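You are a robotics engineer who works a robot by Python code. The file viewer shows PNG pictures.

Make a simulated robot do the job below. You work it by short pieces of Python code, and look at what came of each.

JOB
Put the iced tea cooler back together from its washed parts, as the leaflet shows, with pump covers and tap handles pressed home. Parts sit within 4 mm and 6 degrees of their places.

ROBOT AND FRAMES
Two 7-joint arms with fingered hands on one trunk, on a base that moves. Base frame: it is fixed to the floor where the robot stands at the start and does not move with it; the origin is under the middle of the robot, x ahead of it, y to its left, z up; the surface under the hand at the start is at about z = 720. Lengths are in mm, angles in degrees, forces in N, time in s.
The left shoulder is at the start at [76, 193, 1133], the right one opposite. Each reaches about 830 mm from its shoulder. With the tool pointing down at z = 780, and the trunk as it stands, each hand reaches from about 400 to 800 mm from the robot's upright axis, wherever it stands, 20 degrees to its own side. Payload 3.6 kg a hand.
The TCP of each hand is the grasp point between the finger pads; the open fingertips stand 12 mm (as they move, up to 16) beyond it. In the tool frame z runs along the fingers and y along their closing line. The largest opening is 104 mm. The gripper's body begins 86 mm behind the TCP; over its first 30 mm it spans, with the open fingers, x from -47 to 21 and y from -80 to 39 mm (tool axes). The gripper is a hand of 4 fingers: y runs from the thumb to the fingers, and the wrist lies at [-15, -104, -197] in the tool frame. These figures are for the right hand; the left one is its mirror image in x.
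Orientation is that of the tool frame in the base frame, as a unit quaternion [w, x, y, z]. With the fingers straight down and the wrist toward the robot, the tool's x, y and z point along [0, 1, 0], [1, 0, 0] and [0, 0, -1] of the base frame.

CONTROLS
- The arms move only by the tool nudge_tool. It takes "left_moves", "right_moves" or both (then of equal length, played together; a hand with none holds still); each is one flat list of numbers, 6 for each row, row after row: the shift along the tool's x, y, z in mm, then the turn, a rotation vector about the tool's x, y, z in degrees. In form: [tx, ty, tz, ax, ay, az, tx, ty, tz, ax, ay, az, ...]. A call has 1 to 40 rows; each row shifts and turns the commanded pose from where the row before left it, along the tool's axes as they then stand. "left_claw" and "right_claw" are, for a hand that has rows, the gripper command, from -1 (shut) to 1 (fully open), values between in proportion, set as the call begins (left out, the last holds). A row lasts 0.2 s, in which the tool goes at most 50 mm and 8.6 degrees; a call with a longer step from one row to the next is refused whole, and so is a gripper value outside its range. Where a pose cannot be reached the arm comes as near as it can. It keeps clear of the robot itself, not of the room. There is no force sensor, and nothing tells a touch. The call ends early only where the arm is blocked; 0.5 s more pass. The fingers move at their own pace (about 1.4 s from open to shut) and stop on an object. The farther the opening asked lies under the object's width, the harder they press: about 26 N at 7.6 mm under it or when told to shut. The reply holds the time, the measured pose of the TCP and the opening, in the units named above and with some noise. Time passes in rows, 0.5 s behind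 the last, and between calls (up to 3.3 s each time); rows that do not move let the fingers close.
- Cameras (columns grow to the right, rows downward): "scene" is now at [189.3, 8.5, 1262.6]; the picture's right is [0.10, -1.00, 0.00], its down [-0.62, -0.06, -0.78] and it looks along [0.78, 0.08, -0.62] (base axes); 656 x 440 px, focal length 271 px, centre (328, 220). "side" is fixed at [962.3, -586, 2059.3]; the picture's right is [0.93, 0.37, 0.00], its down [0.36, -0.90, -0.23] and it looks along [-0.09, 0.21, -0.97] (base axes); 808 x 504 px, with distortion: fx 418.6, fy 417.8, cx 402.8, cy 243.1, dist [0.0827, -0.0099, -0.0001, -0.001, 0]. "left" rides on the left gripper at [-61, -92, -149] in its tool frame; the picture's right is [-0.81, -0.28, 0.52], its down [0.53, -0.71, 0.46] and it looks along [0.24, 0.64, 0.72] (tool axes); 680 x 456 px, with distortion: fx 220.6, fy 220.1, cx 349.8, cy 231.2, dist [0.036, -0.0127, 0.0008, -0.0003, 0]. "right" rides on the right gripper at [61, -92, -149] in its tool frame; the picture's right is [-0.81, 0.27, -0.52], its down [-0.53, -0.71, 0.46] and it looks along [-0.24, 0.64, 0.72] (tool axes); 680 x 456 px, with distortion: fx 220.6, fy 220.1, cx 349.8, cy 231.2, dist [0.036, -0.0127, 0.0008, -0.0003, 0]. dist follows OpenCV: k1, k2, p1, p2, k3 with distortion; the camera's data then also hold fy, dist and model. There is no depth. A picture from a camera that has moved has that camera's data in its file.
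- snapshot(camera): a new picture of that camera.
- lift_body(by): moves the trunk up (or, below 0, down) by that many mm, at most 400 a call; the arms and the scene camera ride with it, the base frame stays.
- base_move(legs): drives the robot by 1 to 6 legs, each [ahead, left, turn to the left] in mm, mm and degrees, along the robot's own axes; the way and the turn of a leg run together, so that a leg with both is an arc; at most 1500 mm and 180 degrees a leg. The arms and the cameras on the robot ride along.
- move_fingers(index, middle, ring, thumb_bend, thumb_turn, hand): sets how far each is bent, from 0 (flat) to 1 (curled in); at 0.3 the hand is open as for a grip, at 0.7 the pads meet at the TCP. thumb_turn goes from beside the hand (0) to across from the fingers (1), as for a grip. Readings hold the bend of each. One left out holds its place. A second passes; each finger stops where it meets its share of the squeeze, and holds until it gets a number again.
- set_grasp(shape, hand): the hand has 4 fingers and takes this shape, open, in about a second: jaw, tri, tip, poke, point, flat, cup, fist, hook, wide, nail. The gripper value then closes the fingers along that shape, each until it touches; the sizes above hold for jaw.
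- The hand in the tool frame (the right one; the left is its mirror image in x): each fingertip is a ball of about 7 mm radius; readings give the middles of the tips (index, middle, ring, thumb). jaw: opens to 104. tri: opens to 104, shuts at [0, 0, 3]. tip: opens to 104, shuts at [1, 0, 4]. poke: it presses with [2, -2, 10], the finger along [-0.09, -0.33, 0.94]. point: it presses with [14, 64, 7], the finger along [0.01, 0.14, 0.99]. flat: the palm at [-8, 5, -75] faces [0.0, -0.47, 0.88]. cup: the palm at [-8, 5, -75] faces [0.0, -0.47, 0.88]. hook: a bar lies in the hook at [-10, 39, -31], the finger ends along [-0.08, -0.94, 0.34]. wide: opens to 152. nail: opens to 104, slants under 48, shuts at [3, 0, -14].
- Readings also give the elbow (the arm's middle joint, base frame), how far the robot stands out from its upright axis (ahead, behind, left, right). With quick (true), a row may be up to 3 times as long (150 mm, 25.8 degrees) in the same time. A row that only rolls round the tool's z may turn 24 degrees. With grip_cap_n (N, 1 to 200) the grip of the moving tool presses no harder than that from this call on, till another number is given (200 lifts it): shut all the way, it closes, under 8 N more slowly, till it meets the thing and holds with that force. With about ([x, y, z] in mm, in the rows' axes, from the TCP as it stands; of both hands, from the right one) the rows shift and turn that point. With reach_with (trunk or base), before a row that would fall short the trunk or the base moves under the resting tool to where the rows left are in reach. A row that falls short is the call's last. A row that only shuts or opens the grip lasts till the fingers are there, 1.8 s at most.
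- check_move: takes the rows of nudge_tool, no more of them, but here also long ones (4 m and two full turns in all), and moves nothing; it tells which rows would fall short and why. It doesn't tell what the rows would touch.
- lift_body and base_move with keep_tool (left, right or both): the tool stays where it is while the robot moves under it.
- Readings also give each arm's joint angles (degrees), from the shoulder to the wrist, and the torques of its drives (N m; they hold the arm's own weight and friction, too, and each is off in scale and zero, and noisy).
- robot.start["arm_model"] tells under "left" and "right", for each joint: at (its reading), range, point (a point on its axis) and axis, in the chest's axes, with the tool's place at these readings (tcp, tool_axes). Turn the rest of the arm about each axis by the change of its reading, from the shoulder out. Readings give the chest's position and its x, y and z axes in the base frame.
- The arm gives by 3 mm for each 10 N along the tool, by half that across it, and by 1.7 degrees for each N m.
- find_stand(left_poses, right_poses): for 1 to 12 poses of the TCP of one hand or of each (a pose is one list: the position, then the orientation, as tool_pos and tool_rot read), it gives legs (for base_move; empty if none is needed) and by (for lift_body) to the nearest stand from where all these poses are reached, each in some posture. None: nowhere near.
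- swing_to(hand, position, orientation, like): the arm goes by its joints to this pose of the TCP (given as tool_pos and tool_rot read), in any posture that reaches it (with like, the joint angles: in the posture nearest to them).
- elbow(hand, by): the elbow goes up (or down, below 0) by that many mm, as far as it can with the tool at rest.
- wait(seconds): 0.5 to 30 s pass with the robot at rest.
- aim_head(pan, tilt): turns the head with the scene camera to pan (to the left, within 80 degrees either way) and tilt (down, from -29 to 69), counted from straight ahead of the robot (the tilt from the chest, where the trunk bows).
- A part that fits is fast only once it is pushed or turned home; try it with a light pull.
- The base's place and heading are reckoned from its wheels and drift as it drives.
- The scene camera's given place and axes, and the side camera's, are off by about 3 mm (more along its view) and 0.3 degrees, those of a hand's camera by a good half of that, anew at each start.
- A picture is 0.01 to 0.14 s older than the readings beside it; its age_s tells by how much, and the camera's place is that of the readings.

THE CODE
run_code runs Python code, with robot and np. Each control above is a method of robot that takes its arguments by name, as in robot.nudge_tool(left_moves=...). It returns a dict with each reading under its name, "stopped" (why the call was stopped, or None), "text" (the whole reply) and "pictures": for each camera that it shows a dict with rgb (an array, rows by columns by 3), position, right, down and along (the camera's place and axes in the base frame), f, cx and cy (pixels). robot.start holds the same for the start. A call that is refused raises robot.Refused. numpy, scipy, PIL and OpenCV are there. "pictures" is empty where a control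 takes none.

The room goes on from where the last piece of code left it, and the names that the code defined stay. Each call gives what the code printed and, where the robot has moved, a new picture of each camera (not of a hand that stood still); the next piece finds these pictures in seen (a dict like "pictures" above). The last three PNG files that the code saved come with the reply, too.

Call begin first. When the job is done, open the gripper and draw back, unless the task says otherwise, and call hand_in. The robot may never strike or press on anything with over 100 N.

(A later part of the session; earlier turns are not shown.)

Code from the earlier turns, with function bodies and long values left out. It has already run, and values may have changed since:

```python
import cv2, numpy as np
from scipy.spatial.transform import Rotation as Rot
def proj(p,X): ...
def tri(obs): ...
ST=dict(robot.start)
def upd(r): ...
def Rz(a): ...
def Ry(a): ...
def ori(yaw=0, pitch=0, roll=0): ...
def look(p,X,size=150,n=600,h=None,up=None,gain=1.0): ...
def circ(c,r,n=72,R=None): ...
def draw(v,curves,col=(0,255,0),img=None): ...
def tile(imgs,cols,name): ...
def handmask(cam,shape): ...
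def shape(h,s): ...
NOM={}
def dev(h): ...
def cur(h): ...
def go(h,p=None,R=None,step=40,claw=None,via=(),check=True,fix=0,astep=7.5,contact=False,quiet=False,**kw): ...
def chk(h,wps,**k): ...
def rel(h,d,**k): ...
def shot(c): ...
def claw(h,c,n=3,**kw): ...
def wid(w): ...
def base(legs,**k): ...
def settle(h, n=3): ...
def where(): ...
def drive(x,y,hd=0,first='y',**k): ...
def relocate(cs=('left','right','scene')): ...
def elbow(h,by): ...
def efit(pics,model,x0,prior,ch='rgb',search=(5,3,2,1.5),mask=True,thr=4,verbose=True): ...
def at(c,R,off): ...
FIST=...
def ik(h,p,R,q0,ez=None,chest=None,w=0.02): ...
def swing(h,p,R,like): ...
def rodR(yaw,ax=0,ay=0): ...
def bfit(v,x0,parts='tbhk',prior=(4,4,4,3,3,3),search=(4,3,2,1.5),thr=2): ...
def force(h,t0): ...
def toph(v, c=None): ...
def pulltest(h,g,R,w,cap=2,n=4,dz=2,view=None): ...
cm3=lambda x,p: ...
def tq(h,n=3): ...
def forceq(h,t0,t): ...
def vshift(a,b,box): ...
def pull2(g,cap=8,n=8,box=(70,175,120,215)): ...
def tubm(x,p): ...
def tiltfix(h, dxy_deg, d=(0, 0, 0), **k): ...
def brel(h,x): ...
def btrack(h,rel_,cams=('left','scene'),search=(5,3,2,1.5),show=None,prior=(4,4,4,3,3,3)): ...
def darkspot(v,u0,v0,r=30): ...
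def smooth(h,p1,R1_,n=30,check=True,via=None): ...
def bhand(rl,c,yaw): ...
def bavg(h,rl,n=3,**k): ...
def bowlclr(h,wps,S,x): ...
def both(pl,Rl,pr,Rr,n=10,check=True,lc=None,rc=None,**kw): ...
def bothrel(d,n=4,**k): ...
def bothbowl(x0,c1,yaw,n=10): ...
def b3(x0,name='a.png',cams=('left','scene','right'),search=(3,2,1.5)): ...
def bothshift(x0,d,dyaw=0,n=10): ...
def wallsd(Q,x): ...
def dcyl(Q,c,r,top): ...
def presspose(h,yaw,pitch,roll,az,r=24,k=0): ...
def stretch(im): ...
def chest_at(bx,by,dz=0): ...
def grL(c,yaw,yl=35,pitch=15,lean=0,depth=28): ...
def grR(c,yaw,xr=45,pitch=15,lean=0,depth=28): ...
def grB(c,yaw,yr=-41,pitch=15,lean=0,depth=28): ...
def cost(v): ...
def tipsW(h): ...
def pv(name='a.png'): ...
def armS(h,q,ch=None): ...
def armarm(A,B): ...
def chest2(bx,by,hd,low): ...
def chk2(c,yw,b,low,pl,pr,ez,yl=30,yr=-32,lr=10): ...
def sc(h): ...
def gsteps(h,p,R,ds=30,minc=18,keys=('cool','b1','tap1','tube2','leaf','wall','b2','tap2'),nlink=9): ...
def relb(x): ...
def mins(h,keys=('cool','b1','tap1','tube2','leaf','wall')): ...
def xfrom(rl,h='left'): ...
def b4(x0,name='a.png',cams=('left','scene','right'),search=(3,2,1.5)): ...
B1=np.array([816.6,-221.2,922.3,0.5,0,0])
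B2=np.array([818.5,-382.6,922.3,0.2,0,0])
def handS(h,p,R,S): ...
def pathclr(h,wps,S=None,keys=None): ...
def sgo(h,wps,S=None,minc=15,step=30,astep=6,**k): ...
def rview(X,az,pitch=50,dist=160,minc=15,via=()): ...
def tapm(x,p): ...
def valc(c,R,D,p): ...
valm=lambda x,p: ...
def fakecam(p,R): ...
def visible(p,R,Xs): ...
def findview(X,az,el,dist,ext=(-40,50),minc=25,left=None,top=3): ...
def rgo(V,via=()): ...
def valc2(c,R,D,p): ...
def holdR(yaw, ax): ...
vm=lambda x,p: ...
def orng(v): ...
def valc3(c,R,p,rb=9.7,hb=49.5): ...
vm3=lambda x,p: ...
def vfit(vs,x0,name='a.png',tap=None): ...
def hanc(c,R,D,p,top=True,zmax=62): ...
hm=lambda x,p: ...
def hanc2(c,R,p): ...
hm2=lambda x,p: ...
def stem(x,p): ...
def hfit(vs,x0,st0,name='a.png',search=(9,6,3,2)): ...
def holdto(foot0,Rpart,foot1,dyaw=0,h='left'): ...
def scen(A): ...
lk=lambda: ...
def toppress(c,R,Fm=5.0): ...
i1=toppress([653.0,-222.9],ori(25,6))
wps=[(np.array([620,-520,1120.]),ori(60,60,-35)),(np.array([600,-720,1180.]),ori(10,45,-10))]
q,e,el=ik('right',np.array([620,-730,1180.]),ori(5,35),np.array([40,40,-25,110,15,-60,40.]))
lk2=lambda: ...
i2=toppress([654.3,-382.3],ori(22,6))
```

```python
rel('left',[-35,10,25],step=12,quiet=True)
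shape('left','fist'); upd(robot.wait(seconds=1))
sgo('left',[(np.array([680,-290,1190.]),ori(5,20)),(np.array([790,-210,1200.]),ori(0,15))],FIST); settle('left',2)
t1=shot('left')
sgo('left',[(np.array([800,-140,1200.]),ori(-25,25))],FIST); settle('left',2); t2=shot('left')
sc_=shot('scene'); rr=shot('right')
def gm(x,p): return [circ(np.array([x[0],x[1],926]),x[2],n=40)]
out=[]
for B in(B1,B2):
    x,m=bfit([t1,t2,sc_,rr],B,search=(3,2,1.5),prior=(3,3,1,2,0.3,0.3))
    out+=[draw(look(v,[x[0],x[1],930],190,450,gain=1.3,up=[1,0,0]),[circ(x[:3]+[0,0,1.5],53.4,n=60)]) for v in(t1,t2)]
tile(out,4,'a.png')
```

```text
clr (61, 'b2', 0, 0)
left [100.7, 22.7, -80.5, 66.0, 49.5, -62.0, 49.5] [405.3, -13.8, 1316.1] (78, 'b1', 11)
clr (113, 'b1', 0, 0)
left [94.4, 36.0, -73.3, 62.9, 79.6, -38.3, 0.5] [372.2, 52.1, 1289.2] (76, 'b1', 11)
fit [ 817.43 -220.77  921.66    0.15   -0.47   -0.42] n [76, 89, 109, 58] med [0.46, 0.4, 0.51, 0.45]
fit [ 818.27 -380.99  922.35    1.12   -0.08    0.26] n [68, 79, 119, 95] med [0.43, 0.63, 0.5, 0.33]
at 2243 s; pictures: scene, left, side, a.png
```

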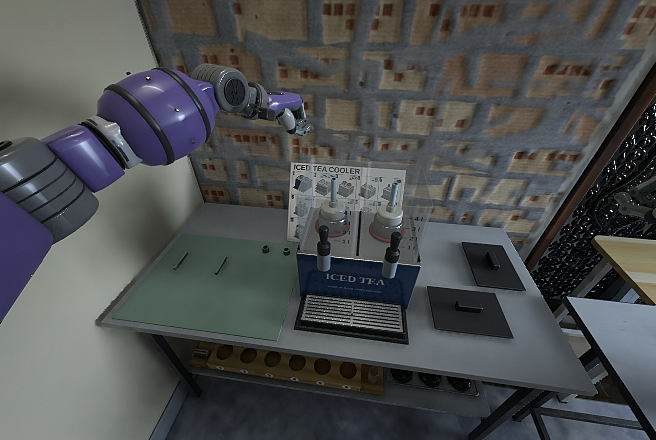

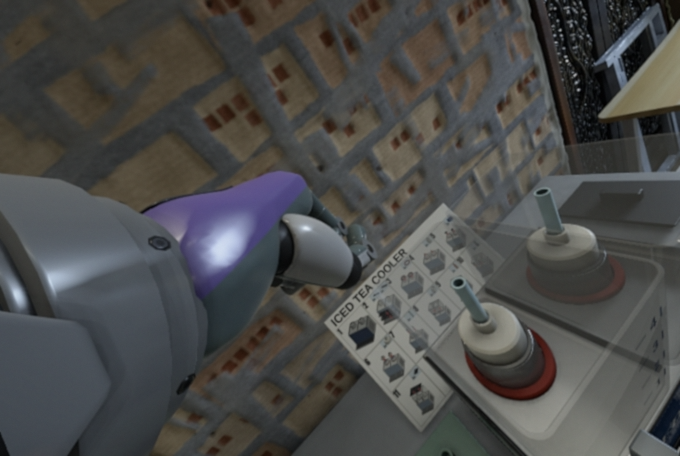

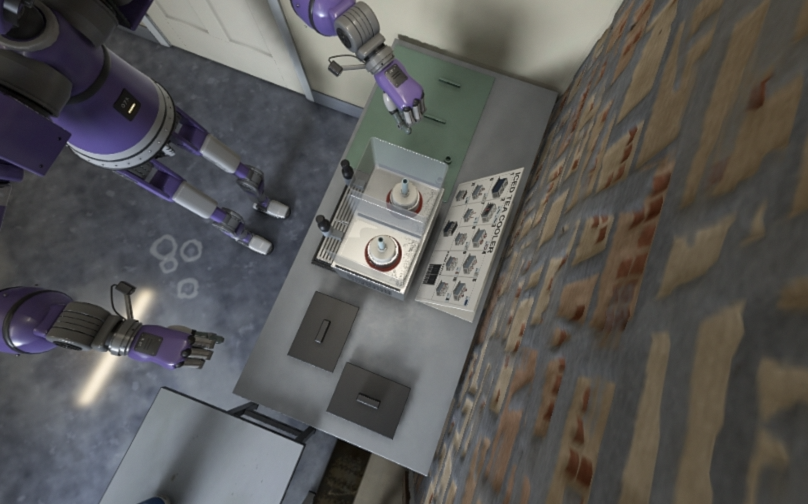

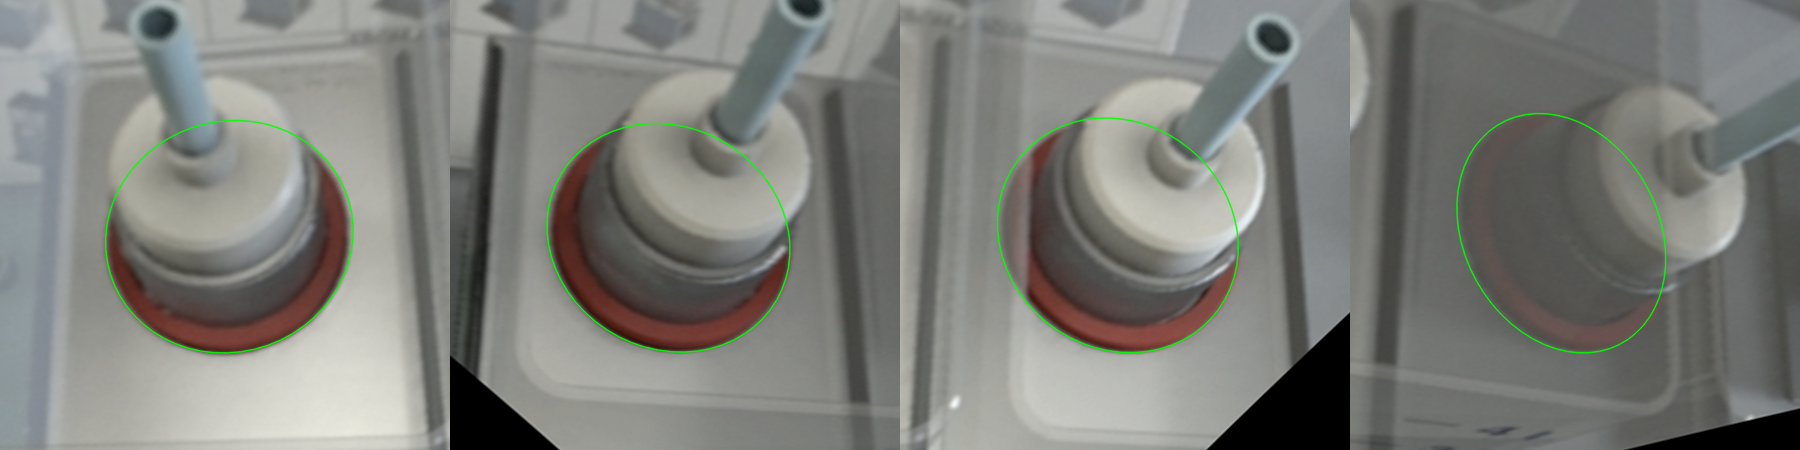

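```python
B1=np.array([817.5,-221.0,922.2,0.3,0,0]); B2=np.array([818.8,-381.6,922.2,0.7,0,0])
sgo('left',[(np.array([620,40,1200.]),ori(-10,35))],FIST)
sgo('right',[(np.array([620,-560,1180.]),ori(5,30))],FIST)
drive(190,-470,0,first='d'); upd(robot.aim_head(pan=-15,tilt=42)); relocate()
shape('right','tri'); claw('right',wid(50),5)
print(ST['right_joint angles'],cur('right')[0],cur('left')[0])
vr=[]
for p,R in(([720,-720,950],ori(5,15)),([760,-760,900],ori(40,20))):
    sgo('right',[(np.array(p,float),R)]); settle('right',2); vr.append(shot('right'))
sd=shot('side'); sc_=shot('scene')
tile([look(v,[720,-648,730],300,600,gain=1.8) for v in vr+[sc_]],3,'a.png')
```

```text
clr (115, 'b1', 2, 0)
left [79.0, 86.4, -69.4, 113.3, 49.3, -24.7, 42.4] [146.9, 195.2, 1297.5] (209, 'b1', 9)
clr (147, 'b2', 2, 0)
right [40.5, 54.0, -17.6, 124.1, 32.1, -66.2, 36.7] [240.6, -742.4, 1154.6] (135, 'b2', 9)
base None [193.9, -466.6, 1.1]
left 4168; right 5045; scene 3321; reloc [ 2.71 -2.54  0.01 -0.   -0.    0.01] med px 0.34 0.21
where [ 191.94 -472.56    0.18]
[40.7, 53.9, -17.6, 123.9, 32.3, -66.2, 36.5] [ 712.94 -722.59 1179.07] [ 713.62 -121.63 1199.7 ]
clr (216, 'b2', 16, 0)
right [29.0, 44.1, -27.8, 102.4, 23.7, -51.0, 30.9] [315.1, -863.7, 1094.5] (219, 'b2', 25)
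clr (228, 'b2', 16, 0)
right [44.9, 42.8, -37.2, 58.9, 106.0, -41.3, -67.0] [373.1, -852.4, 1122.9] (250, 'cool', 12)
at 2266 s; pictures: scene, right, left, side, a.png
```

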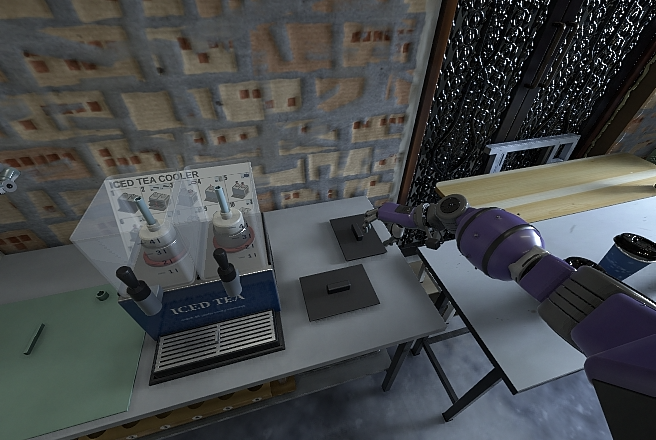

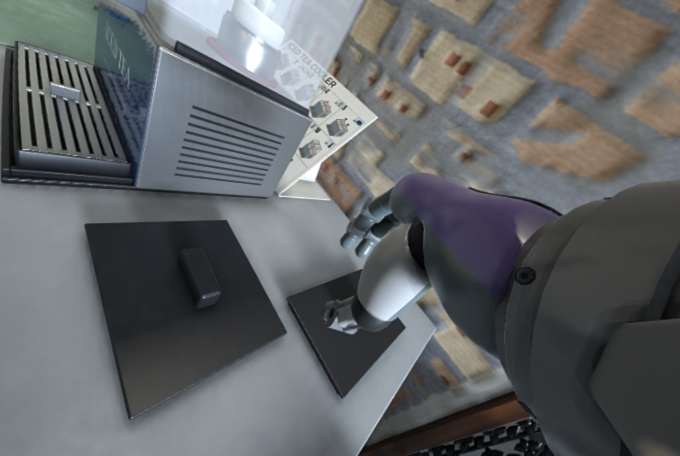

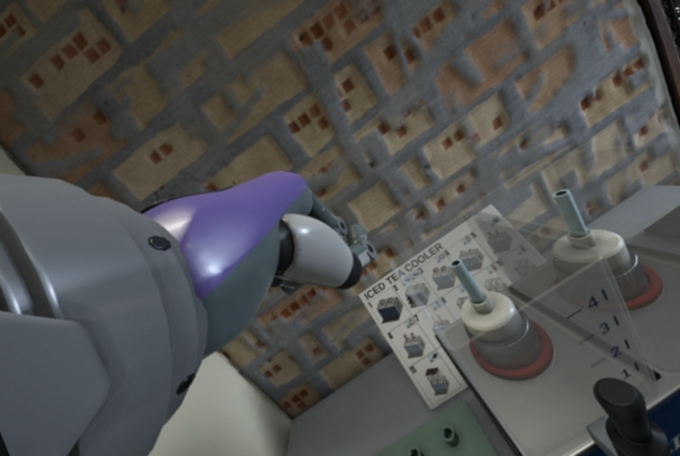

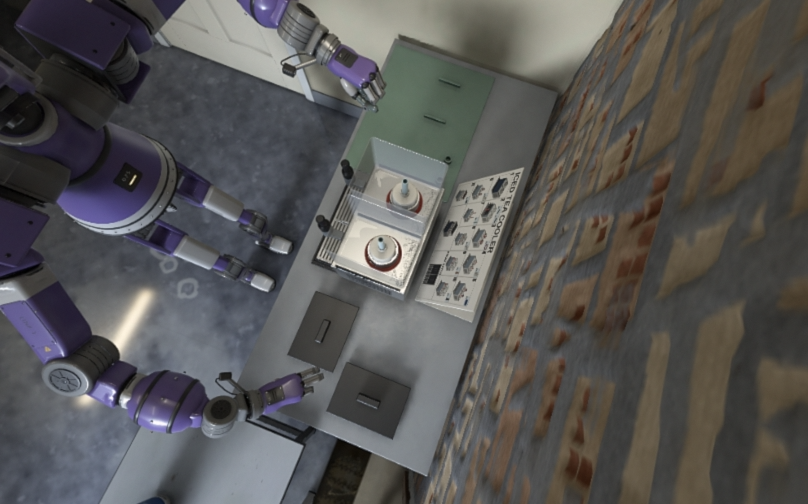

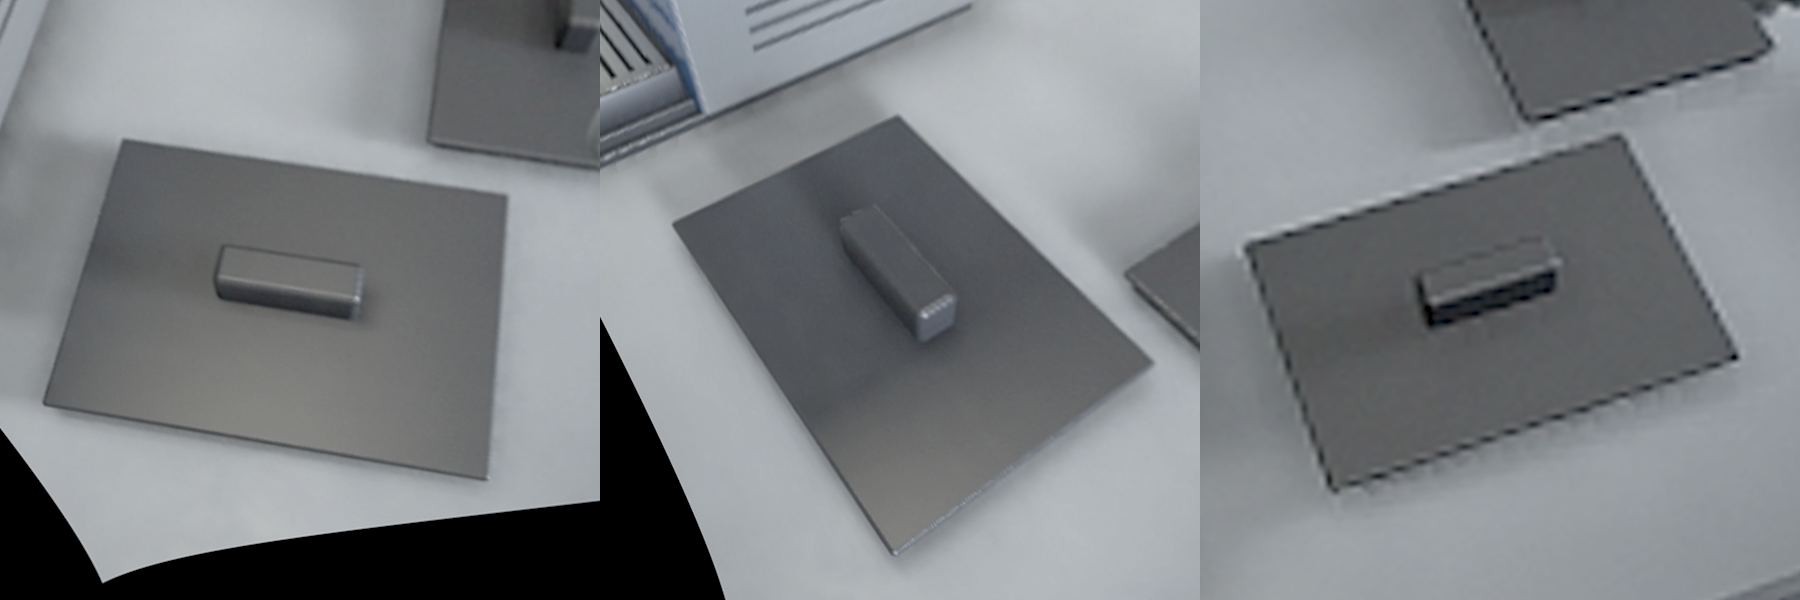

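```python
LK=[look(v,[720,-648,730],300,600,gain=1.8) for v in vr+[sc_]]
pts={'far-left':[(124,139),(298,115)],'far-right':[(507,196),(553,361)],'near-right':[(488,476),(295,551)],'near-left':[(45,402),(73,223)],
'h far-left':[(223,246),(275,206)],'h far-right':[(362,266),(354,293)],'h near-right':[(357,299),(322,314)],'h near-left':[(217,276),(241,220)]}
P={}
for k,(a,b) in pts.items():
    P[k]=tri([(LK[0],*a),(LK[1],*b)]); print(k,P[k])
```

```text
far-left (array([ 794.33, -536.91,  732.4 ]), [0.2, 0.2])
far-right (array([ 796.34, -744.45,  733.65]), [0.3, 0.3])
near-right (array([ 649.95, -747.27,  733.24]), [0.1, 0.1])
near-left (array([ 646.45, -539.56,  732.32]), [0.1, 0.1])
h far-left (array([ 731.03, -608.8 ,  756.02]), [0.6, 0.6])
h far-right (array([ 730.28, -675.41,  760.56]), [0.4, 0.4])
h near-right (array([ 713.25, -675.67,  759.34]), [0.4, 0.4])
h near-left (array([ 711.66, -610.65,  761.29]), [0.8, 0.8])
at 2266 s; pictures: none, as the robot has not moved
```

```python
def lidc(c,R,D,p,parts='ph',t=3.0):
    L,Wd,l,w,h=D; cam=R.T@(p['position']-c); out=[]; Ln=lambda a,b,n: c+np.linspace(a,b,n)@R.T
    if 'p' in parts:
        for s in(1,-1):
            near=cam[1]*s>Wd/2; z=(-t if near else 0) if cam[2]>0 else (0 if near else -t); out.append(Ln([-L/2+5,s*Wd/2,z],[L/2-5,s*Wd/2,z],18))
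            near=cam[0]*s>L/2; z=(-t if near else 0) if cam[2]>0 else (0 if near else -t); out.append(Ln([s*L/2,-Wd/2+5,z],[s*L/2,Wd/2-5,z],14))
    if 'h' in parts:
        for s in(1,-1):
            near=cam[1]*s>w/2; out.append(Ln([-l/2+4,s*w/2,0 if near else h],[l/2-4,s*w/2,0 if near else h],10))
            near=cam[0]*s>l/2; out.append(Ln([s*l/2,-w/2+3,0 if near else h],[s*l/2,w/2-3,0 if near else h],5))
    return out
lm=lambda x,p: lidc(np.array(x[:3]),Rz(x[3]),x[4:9],p)
xl=efit(vr,lm,[721.8,-642,733,-89.2,207.6,147.2,69,18,26],(3,3,3,2,3,3,3,2,3),search=(3,2,1.5),thr=3)
tile([draw(l_,lm(xl,v)) for l_,v in zip(LK[:2],vr)],2,'a.png')
qn=np.array([45,40,-35,90,25,-50,30.])
print(ik('right',np.array([722,-642,750.]),ori(0.8,4),qn))
qp=np.array([110,25,-60,65,105,-80,-45.])
for b in[(300,-140,0),(350,-140,0),(350,-200,0),(330,-300,20)]:
    ch=(np.array([b[0],b[1],0])+Rz(b[2])@[-11.8,1.8,1310.9],Rz(b[2])@Ry(8.6))
    for z in(1160,1115):
        q,e,el=ik('right',np.array([803,-221,z]),ori(90.3,4),qp,chest=ch); print(b,z,e,np.round(q),np.round(el))
```

```text
fit [ 721.96 -641.49  731.33  -89.19  210.27  150.17   66.2    18.58   28.26] n [87, 90] med [0.12, 0.12]
(array([ 34.55,  20.43, -40.77,  63.19,   7.62, -37.88,  38.14]), 0.0, array([ 351.55, -754.31, 1043.25]))
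(300, -140, 0) 1160 0.0 [ 89.  34. -66.  75. 109. -80. -51.] [ 579. -484. 1276.]
(300, -140, 0) 1115 0.0 [ 85.  35. -67.  75. 108. -77. -54.] [ 575. -487. 1254.]
(350, -140, 0) 1160 0.0 [ 88.  42. -66.  91. 110. -76. -43.] [ 606. -519. 1272.]
(350, -140, 0) 1115 0.0 [ 83.  43. -68.  92. 108. -72. -46.] [ 600. -522. 1253.]
(350, -200, 0) 1160 0.0 [ 89.  34. -68.  90. 106. -73. -37.] [ 629. -544. 1273.]
(350, -200, 0) 1115 0.0 [ 85.  35. -70.  91. 104. -69. -40.] [ 624. -547. 1252.]
(330, -300, 20) 1160 0.0 [ 89.  46. -69.  97. 100. -67. -22.] [ 693. -590. 1278.]
(330, -300, 20) 1115 0.0 [ 84.  47. -70.  98.  97. -62. -24.] [ 689. -594. 1258.]
at 2266 s; pictures: a.png
```

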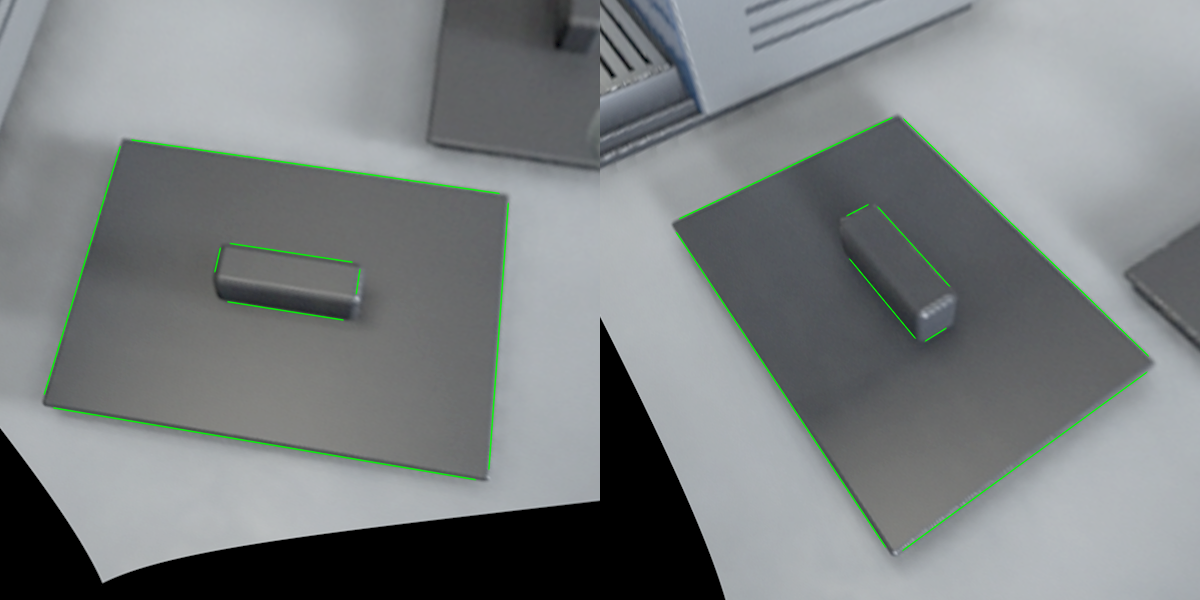

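```python
LD=xl[4:9].copy(); Rg=ori(0.8,3)
g=at([xl[0],xl[1],747.5],Rg,(-0.3,0,3.5))
sgo('right',[(np.array([735,-700,880.]),ori(10,12)),(g+[0,0,50],Rg)]); go('right',g+[0,0,28],Rg,step=10,fix=1,quiet=True); settle('right',2)
v0=shot('right'); xl2=efit([v0],lambda x,p: lidc(np.array([x[0],x[1],xl[2]]),Rz(x[2]),LD,p),[xl[0],xl[1],xl[3]],(3,3,2),search=(3,2,1.5),thr=3)
g=at([xl2[0],xl2[1],747.5],Rg,(-0.3,0,3.5)); go('right',g,Rg,step=6,contact=True); a0=shot('right')
claw('right',-1,8,grip_cap_n=12,contact=True); print(ST['right_gripper_width'],ST['right_fingertips'],dev('right')); a1=shot('right')
rel('right',[0,0,25],step=3); upd(robot.wait(seconds=1)); print(ST['right_gripper_width'],ST['right_fingertips']); a2=shot('right')
tile([look(v,[722,-641,750],270,450,gain=1.8) for v in(a0,a1,a2,shot('scene'))],4,'a.png')
```

```text
clr (116, 'cool', 16, 1)
right [35.4, 25.6, -41.8, 76.0, 12.1, -48.5, 38.8] [360.0, -772.3, 1051.6] (117, 'cool', 25)
fit [ 720.06 -642.15  -89.17] n [68] med [0.26]
go right est [ 719.88 -641.85  751.  ] meas-est [ 0.43  0.68 -0.9 ] [-0.21  0.08  0.06] w 48.9
16.7 [[7.9, 12.1, 3.7], [-8.8, 12.7, 5.0], [-25.1, -5.4, -65.4], [-0.5, -19.0, 3.0]] (array([ 0.53,  0.58, -0.7 ]), array([-0.21,  0.08,  0.06]))
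go right est [ 720.19 -641.81  775.64] meas-est [ 0.81  0.13 -0.94] [-0.18  0.07  0.05] w 16.7
16.7 [[7.9, 12.1, 3.7], [-8.8, 12.7, 5.0], [-25.1, -5.4, -65.4], [-0.5, -19.0, 3.0]]
at 2279 s; pictures: scene, right, side, a.png
```

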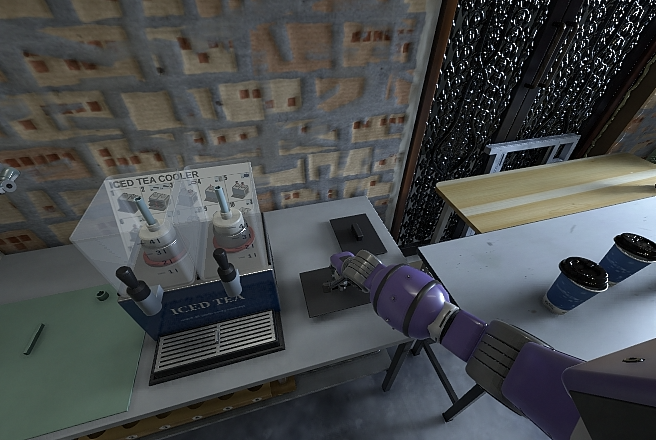

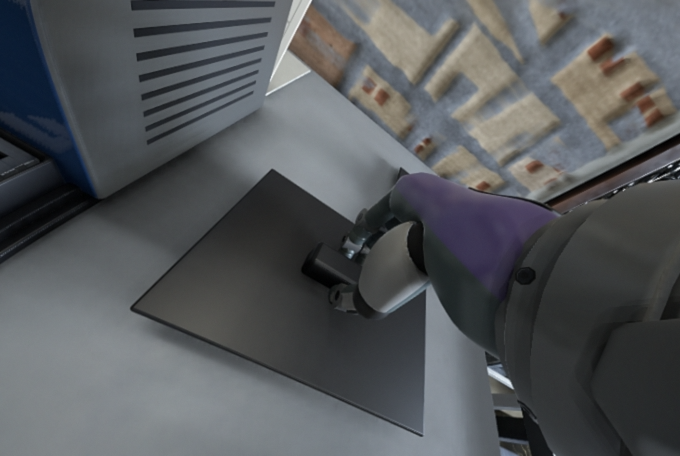

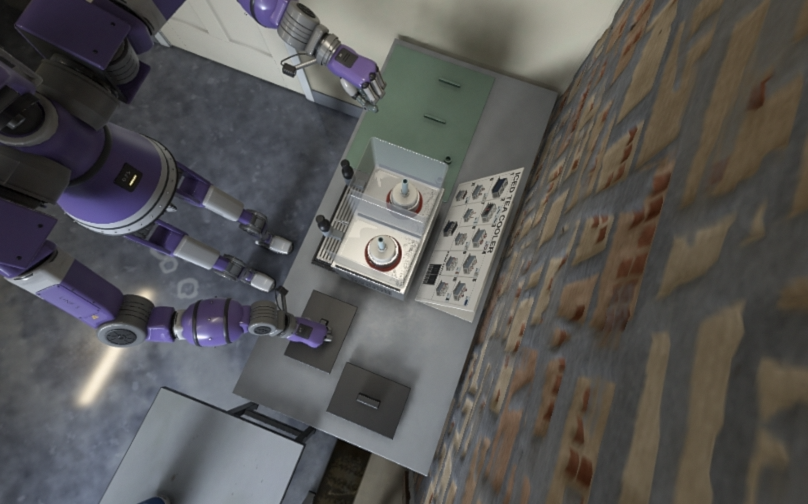

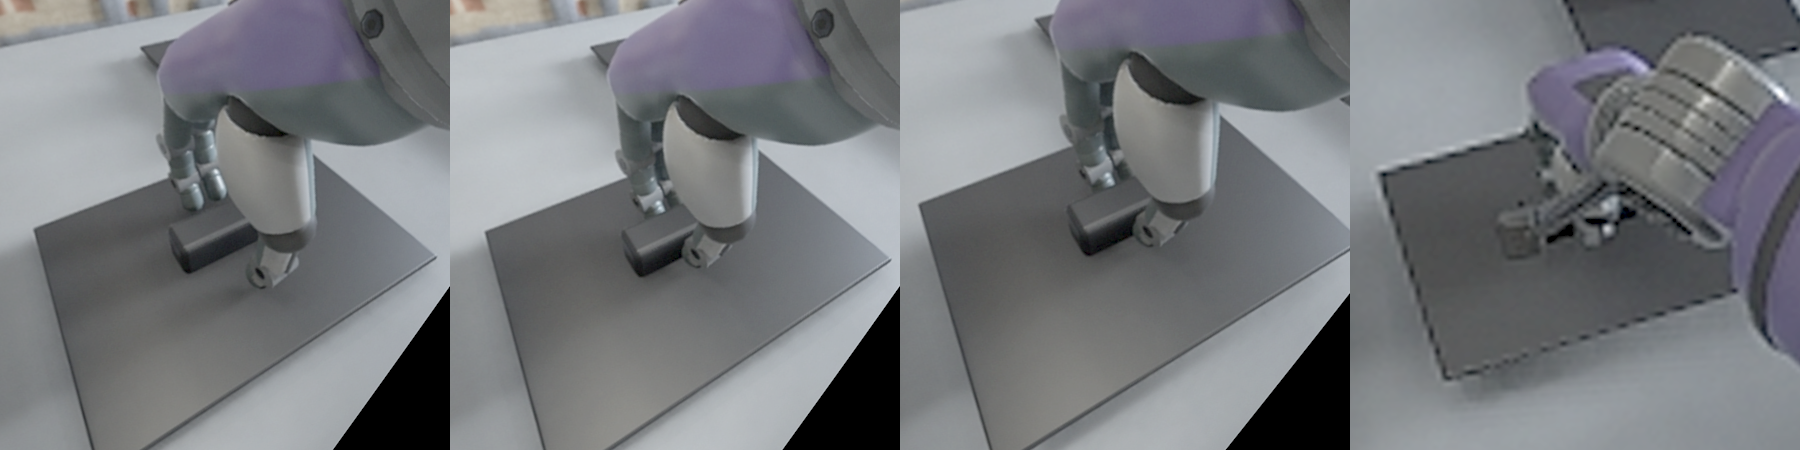

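```python
lm6=lambda x,p: lidc(np.array(x[:3]),rodR(*x[3:6]),LD,p)
def lfit(vs,x0,search=(5,3,2,1.5),verbose=True): return efit(vs,lm6,x0,(4,4,4,3,3,3),search=search,thr=3,verbose=verbose)
x=np.array([720.5,-642,756,-89.2,0,0])
for i in range(4):
    upd(robot.wait(seconds=0.7)); v=shot('right'); x=lfit([v],x)
x=lfit([v,shot('scene')],x,search=(3,2,1.5))
pr,Rr=cur('right'); rlid=(Rr.T@(x[:3]-pr),Rr.T@rodR(*x[3:])); print(rlid[0])
tile([draw(look(v,[722,-641,750],330,700,gain=1.8),lm6(x,v))],1,'a.png')
wps=[(np.array([720,-660,900.]),Rg),(np.array([730,-660,1180.]),ori(20,3)),(np.array([720,-620,1180.]),ori(55,3)),(np.array([690,-560,1180.]),ori(90.3,3))]
print(chk('right',wps))
```

```text
fit [ 717.78 -642.92  757.16  -89.74   -0.56   -0.71] n [64] med [0.13]
fit [ 717.8  -642.88  757.38  -89.74   -0.59   -0.71] n [62] med [0.12]
fit [ 717.79 -642.94  757.43  -89.74   -0.51   -0.63] n [64] med [0.09]
fit [ 717.84 -642.8   757.29  -89.76   -0.72   -0.78] n [65] med [0.12]
fit [ 717.83 -642.83  757.41  -89.76   -0.64   -0.72] n [65, 74] med [0.1, 0.49]
[-1.11 -3.46 18.28]
every row is in reach
right fingertips at the last pose, as now bent (base frame): [[684.0, -533.0, 1177.0], [701.0, -532.0, 1177.0], [718.0, -553.0, 1245.0], [693.0, -564.0, 1176.0]]
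at 2282 s; pictures: scene, side, a.png
```

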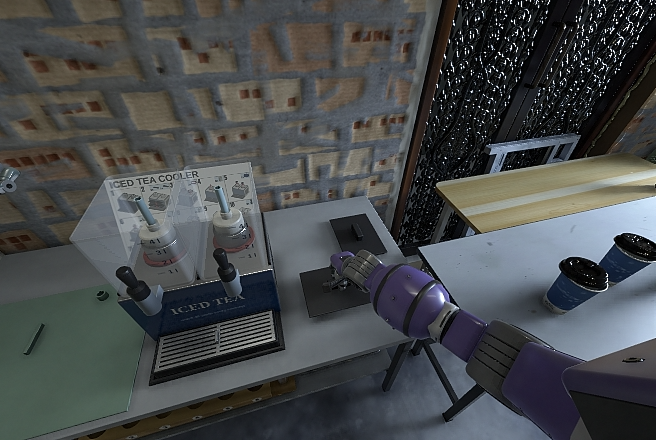

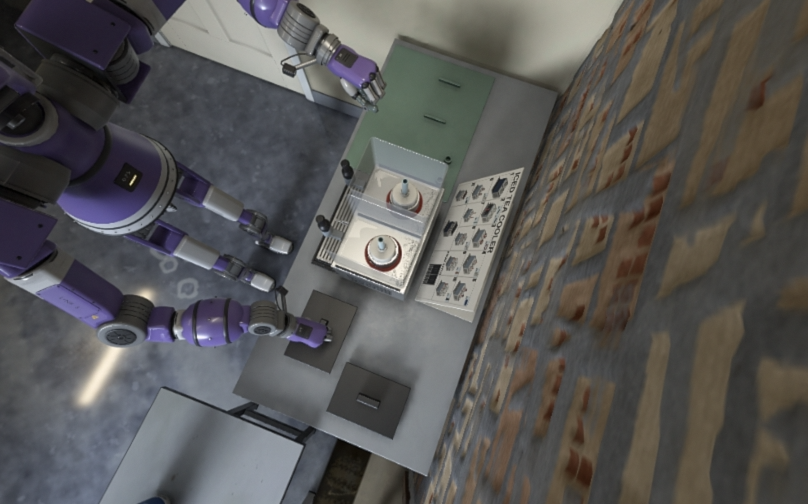

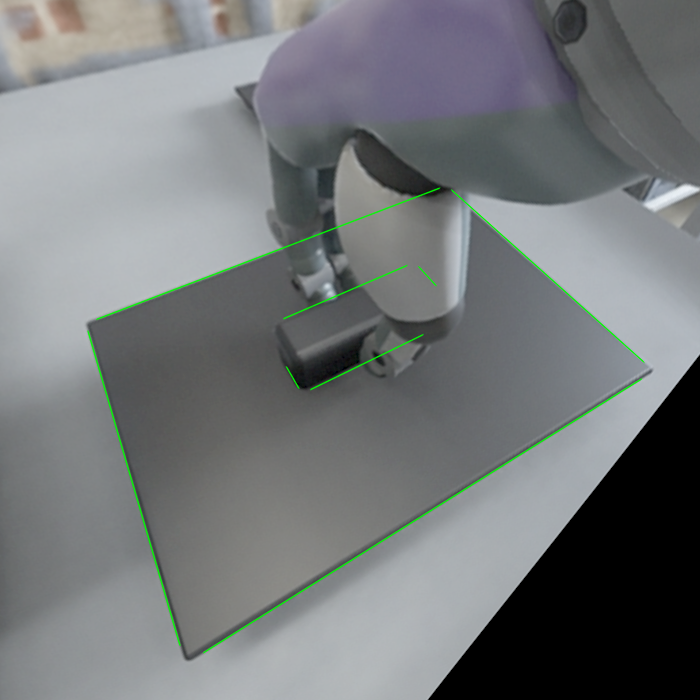

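```python
for p,R in wps:
    smooth('right',p,R,14); print(ST['right_gripper_width'],ST['right_joint angles'],ST['right_elbow'])
settle('right',2); v=shot('right'); sc_=shot('scene')
x=lfit([v,sc_],xfrom(rlid,'right')); pr,Rr=cur('right'); rlid=(Rr.T@(x[:3]-pr),Rr.T@rodR(*x[3:])); print(rlid[0])
vl_=shot('left')
tile([draw(look(a,x[:3],300,600,gain=1.8),lm6(x,a)) for a in(v,sc_,vl_)],3,'a.png')
```

```text
smooth [ 720. -660.  900.] [-0.69  0.15  0.8 ] [38.4, 33.7, -39.0, 93.5, 20.1, -63.9, 37.4] [362.9, -813.3, 1078.6] [579.0, 260.0, 566.0, 429.0] [[7.9, 12.1, 3.7], [-8.8, 12.7, 5.0], [-0.5, -19.0, 3.0]]
16.6 [38.4, 33.7, -39.0, 93.5, 20.1, -63.9, 37.4] [362.9, -813.3, 1078.6]
smooth [ 730. -660. 1180.] [-1.38  0.8   0.7 ] [69.3, 38.4, -31.5, 100.4, 54.1, -91.8, 16.9] [445.8, -835.8, 1198.1] [590.0, 260.0, 566.0, 453.0] [[7.9, 12.1, 3.7], [-8.8, 12.7, 5.0], [-0.2, -17.8, 3.5]]
15.8 [69.3, 38.4, -31.5, 100.4, 54.1, -91.8, 16.9] [445.8, -835.8, 1198.1]
smooth [ 720. -620. 1180.] [-1.05  0.16  0.5 ] [72.2, 34.0, -30.9, 89.1, 74.0, -90.8, -17.7] [462.2, -813.0, 1203.7] [580.0, 260.0, 566.0, 432.0] [[9.6, 12.9, 5.3], [-8.8, 12.7, 5.0], [-0.5, -18.9, 2.9]]
14.9 [72.2, 34.0, -30.9, 89.1, 74.0, -90.8, -17.7] [462.2, -813.0, 1203.7]
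smooth [ 690. -560. 1180.] [-0.28  0.74 -0.7 ] [77.1, 24.5, -34.1, 77.7, 87.4, -100.9, -45.4] [487.6, -767.8, 1215.2] [563.0, 260.0, 566.0, 383.0] [[9.6, 12.9, 5.3], [-8.8, 12.7, 5.0], [1.1, -18.7, 3.0]]
14.5 [77.1, 24.5, -34.1, 77.7, 87.4, -100.9, -45.4] [487.6, -767.8, 1215.2]
fit [ 690.72 -561.97 1162.03   -0.1    -0.45   -0.61] n [47, 84] med [0.11, 0.29]
[-1.12 -3.55 18.52]
at 2297 s; pictures: scene, right, side, a.png
```

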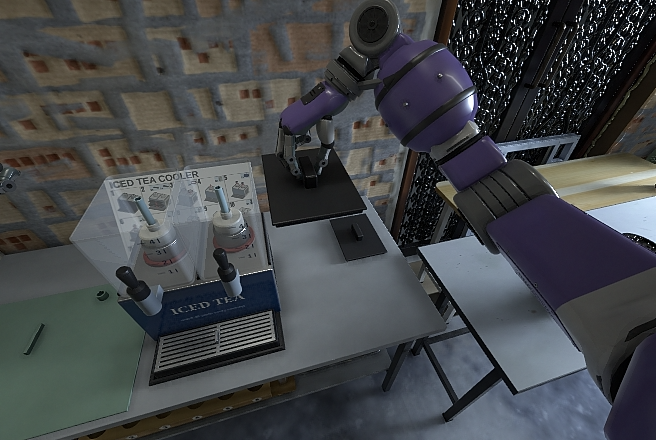

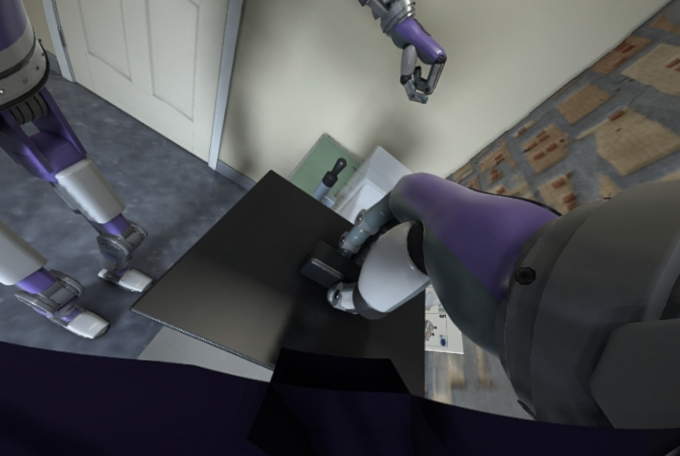

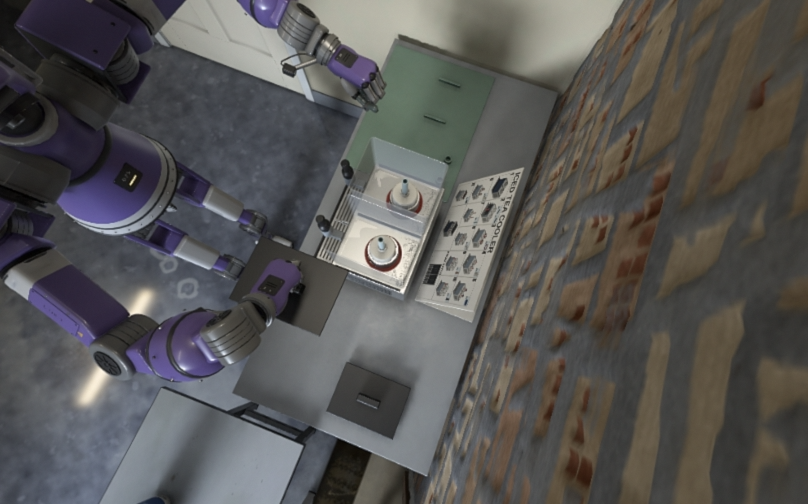

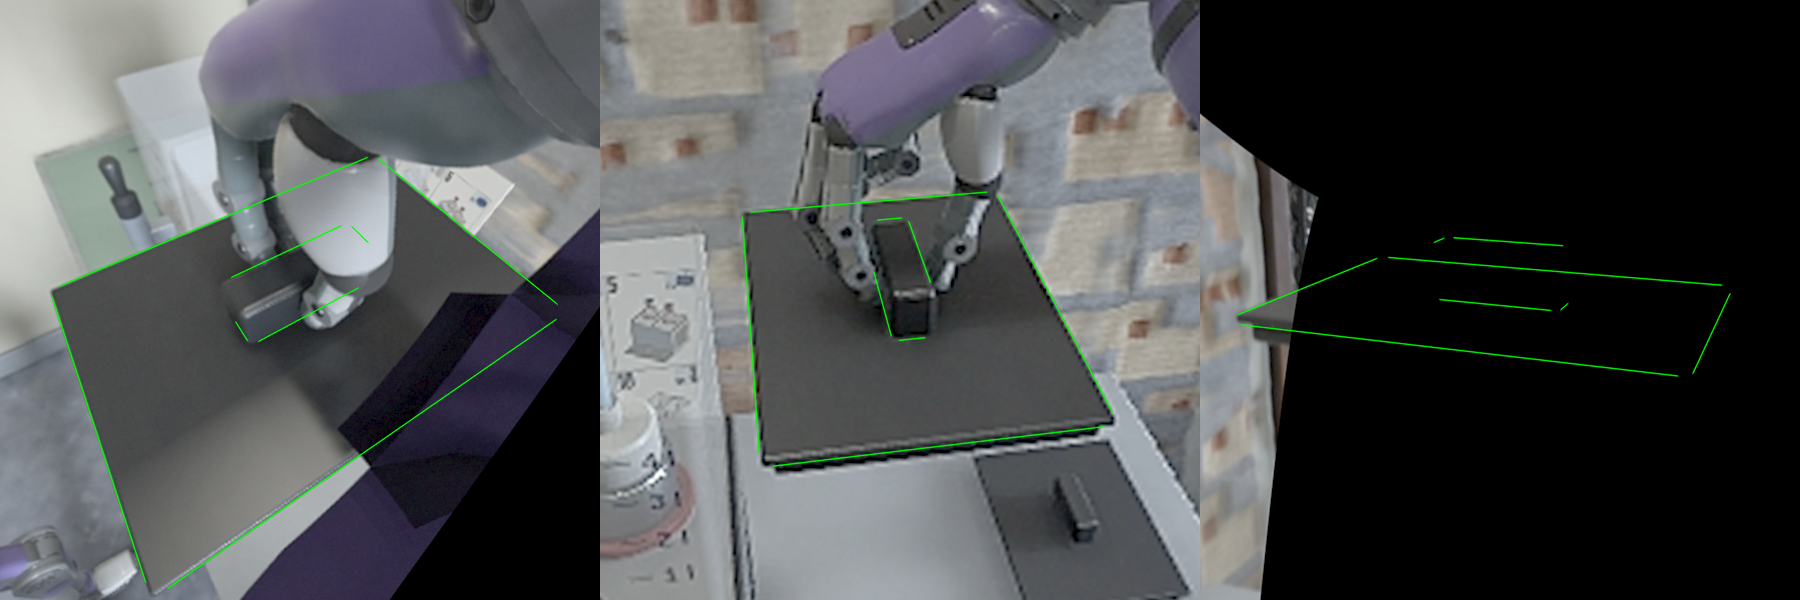

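```python
elbow('right',85); print(ST['right_joint angles'],ST['right_gripper_width'])
smooth('right',cur('right')[0]+[0,25,0],cur('right')[1],6)
x=xfrom(rlid,'right'); print(x,ST['left_elbow'])
x0_,y0_,h0_=where(); d=Rz(-h0_)@np.array([800-x[0],-221-x[1],0]); print(d,where())
base([[float(d[0]),float(d[1]),0]]); upd(robot.aim_head(pan=-8,tilt=35)); relocate()
print(cur('left')[0],ST['left_elbow'],ST['left_joint angles'],cur('right')[0],ST['right_gripper_width'])
```

```text
elbow None [483.6, -818.9, 1297.9] (array([-0.36,  0.47,  0.61]), array([-0.01, -0.08,  0.02]))
[96.1, 36.8, -71.5, 77.5, 113.7, -79.2, -49.5] 14.2
smooth [ 689.49 -534.32 1180.69] [-0.38 -0.63 -0.09] [96.9, 34.3, -73.1, 77.7, 113.5, -77.1, -47.3] [484.9, -806.4, 1302.6] [562.0, 260.0, 566.0, 420.0] [[9.6, 12.9, 5.3], [-8.8, 12.7, 5.0], [1.1, -18.7, 3.0]]
[ 690.72 -536.97 1162.03   -0.1    -0.45   -0.61] [245.2, 35.9, 1298.5]
[110.27 315.63   0.  ] (np.float64(191.94467501899254), np.float64(-472.55770724983375), np.float64(0.17857142549497074))
base None [296.0, -163.0, 0.7]
left 6241; right 345; scene 2976; reloc [ 1.27  5.94 -0.   -0.    0.    0.05] med px 0.56 0.12
where [ 299.86 -164.67   -0.17]
[ 822.31  185.12 1200.39] [347.6, 342.4, 1297.7] [78.8, 86.2, -69.1, 113.1, 49.7, -24.8, 42.0] [ 796.2  -227.05 1180.16] 16.2
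at 2310 s; pictures: scene, right, left, side
```

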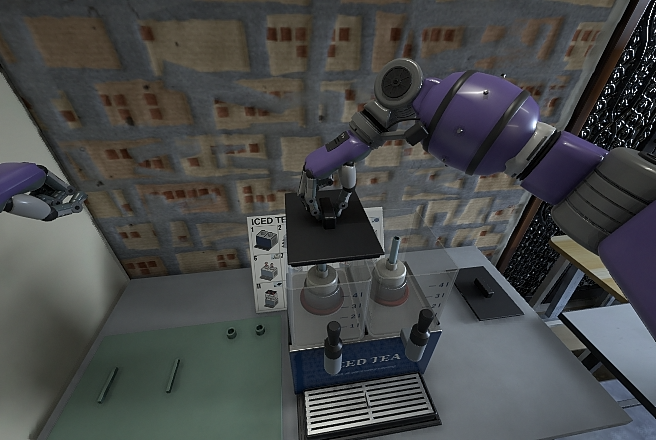

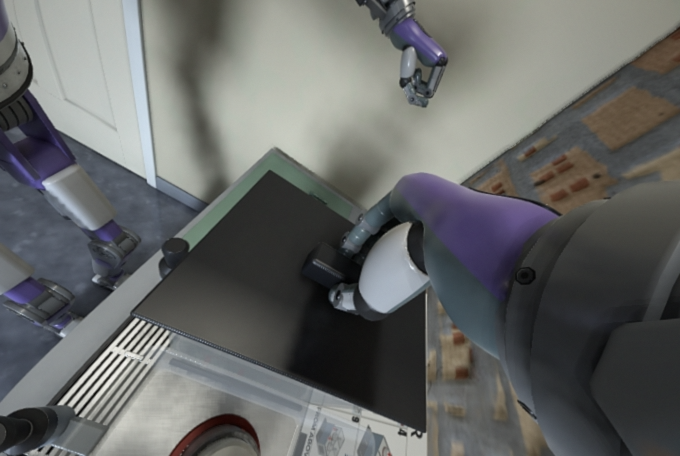

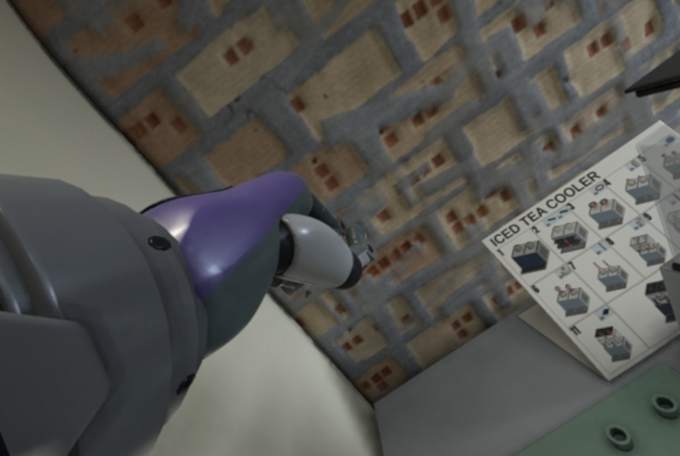

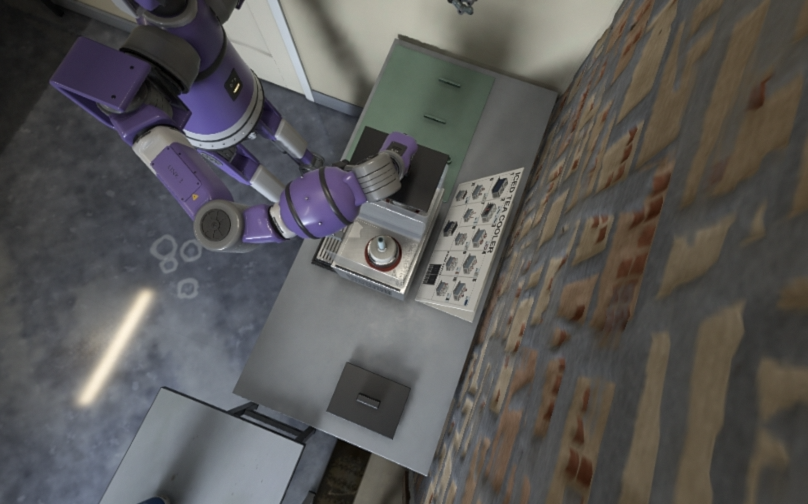

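```python
LP=shot('left'); HML=handmask('left',(456,680,3))
def findviewL(X,az,el,dist,Xs,minc=30,top=2):
    X=np.array(X,float); dvec=np.array([np.cos(np.radians(el))*np.cos(np.radians(az)),np.cos(np.radians(el))*np.sin(np.radians(az)),-np.sin(np.radians(el))])
    c=X-dvec*dist; q0=np.array(ST['left_joint angles']); RA=armS('right',ST['right_joint angles']); out=[]; Xs=np.array(Xs,float)
    for yaw in range(az-40,az+71,10):
      for pitch in(20,35,50,65,80):
        for roll in(-40,-20,0,20,40):
            R=ori(yaw,pitch,roll); p=c-R@NOM['left'][0]
            v=dict(LP); v['position']=c; v['right'],v['down'],v['along']=(R@NOM['left'][1]).T; Y=Xs-c
            if ((Y@v['along'])/np.linalg.norm(Y,axis=1)).min()<0.5: continue
            uv=proj(v,Xs)
            if (uv[:,0]<12).any() or (uv[:,0]>668).any() or (uv[:,1]<12).any() or (uv[:,1]>444).any() or not (HML[uv[:,1].astype(int),uv[:,0].astype(int)]>0).all(): continue
            Hs=handS('left',p,R,FIST); cl=min(v_[0] for v_ in scen(Hs).values())
            if cl<minc or armarm(RA,Hs)[0]<60: continue
            out.append((np.degrees(Rot.from_matrix(cur('left')[1].T@R).magnitude()),yaw,pitch,roll,cl,p,R))
    out.sort(key=lambda t:t[0]); res=[]
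    for o in out[:16]:
        q,e,el_=ik('left',o[5],o[6],q0)
        if e<0.5 and q[3]<138 and q[1]>-15 and abs(q[5])<105:
            res.append((o[5],o[6])); print(az,el,dist,o[1:5],np.round(o[5]),np.round(q),np.round(el_))
            if len(res)>=top: break
    if not res: print(az,el,dist,'none',len(out))
    return res
C1=B1[:3]+Rz(B1[3])@[-14.85,0,177]; print(C1)
Xs=[C1+[a,74,z] for a in(-110,110) for z in(-20,40)]
cl={}
for az,ds in((-90,300),(-80,300),(-70,300),(-60,300)): cl[az]=findviewL(C1,az,3,ds,Xs)
```

```text
[ 802.65 -221.08 1099.2 ]
-90 3 300 (-50, 20, -40, 69) [ 854.  -59. 1002.] [ 72.  15. -31.  17. 104. -85. -61.] [ 594.   95. 1186.]
-90 3 300 (-110, 50, 40, 78) [ 897.  -80. 1137.] [ 86.  34. -95.  48.  11.  67.  46.] [ 579.  179. 1240.]
-80 3 300 (-40, 20, -40, 80) [ 826.  -53. 1002.] [ 53.  33. -39.  62. 114. -64. -40.] [ 516.  184. 1125.]
-80 3 300 (-50, 20, -40, 65) [ 802.  -64. 1002.] [ 56.  31. -40.  58. 115. -73. -45.] [ 528.  172. 1130.]
-70 3 300 (-70, 50, 20, 90) [ 854.  -44. 1108.] [ 78.  57. -88.  92.  25.  23.  37.] [ 491.  276. 1235.]
-70 3 300 (-30, 20, -40, 83) [ 796.  -51. 1002.] [ 43.  44. -40.  83. 112. -45. -27.] [ 463.  231. 1120.]
-60 3 300 (-40, 50, 0, 102) [ 825.  -26. 1089.] [ 45.  60. -53. 107.  37.   2.  26.] [ 430.  287. 1172.]
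-60 3 300 (-30, 35, -20, 90) [ 801.  -40. 1035.] [ 74.  62. -92. 103.  44.   5.  45.] [ 467.  291. 1231.]
at 2310 s; pictures: none, as the robot has not moved
```

```python
VL=cl[-80][0]
sgo('left',[(np.array([835,60,1090.]),ori(-30,28,-22)),VL],FIST); settle('left',2)
def lidto(x,c1,yaw,n=8):
    p,R=cur('right'); Q=Rz(yaw)@rodR(*x[3:]).T
    smooth('right',np.array(c1,float)+Q@(p-x[:3]),Q@R,n)
x=lfit([shot('right'),shot('scene')],xfrom(rlid,'right'))
lidto(x,[C1[0],C1[1],1128],B1[3],10); settle('right',2)
vs=[shot(c) for c in('left','scene','right')]
x=lfit(vs,[C1[0],C1[1],1128,B1[3],0,0],search=(3,2,1.5))
xb,m=bfit(vs,B1,search=(3,2,1.5),prior=(2,2,1,1,0.2,0.2))
tile([look(vs[0],C1+[0,74,10],260,1200,h=420,gain=1.5),draw(look(vs[0],C1+[0,74,10],260,1200,h=420,gain=1.5),lm6(x,vs[0])+m(xb,vs[0]))],1,'a.png')
tile([draw(look(v,C1+[-20,0,0],300,700,gain=1.5),lm6(x,v)+m(xb,v)) for v in vs[1:]],2,'b.png')
```

```text
clr (80, 'b1', 0, 1)
left [63.6, 39.6, -64.4, 61.3, 137.5, -53.9, -48.3] [515.9, 212.2, 1165.6] (55, 'b1', 9)
fit [ 797.57 -229.78 1162.09   -0.11   -0.3     0.76] n [58, 90] med [0.13, 0.36]
smooth [ 801.06 -218.52 1146.12] [0.96 0.26 0.27] [92.9, 33.2, -73.3, 77.2, 111.3, -74.1, -49.6] [587.2, -496.6, 1283.1] [598.0, 260.0, 443.0, 415.0] [[8.3, 12.9, 4.7], [-8.5, 12.9, 3.6], [1.3, -18.9, 3.0]]
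fit [ 804.   -221.07 1127.25   -0.17   -1.02   -0.88] n [58, 85, 52] med [0.47, 0.32, 0.2]
fit [ 816.98 -220.4   923.16    0.94   -0.22    0.02] n [88, 99, 71] med [0.57, 0.53, 0.53]
at 2319 s; pictures: scene, right, left, side, a.png, b.png
```

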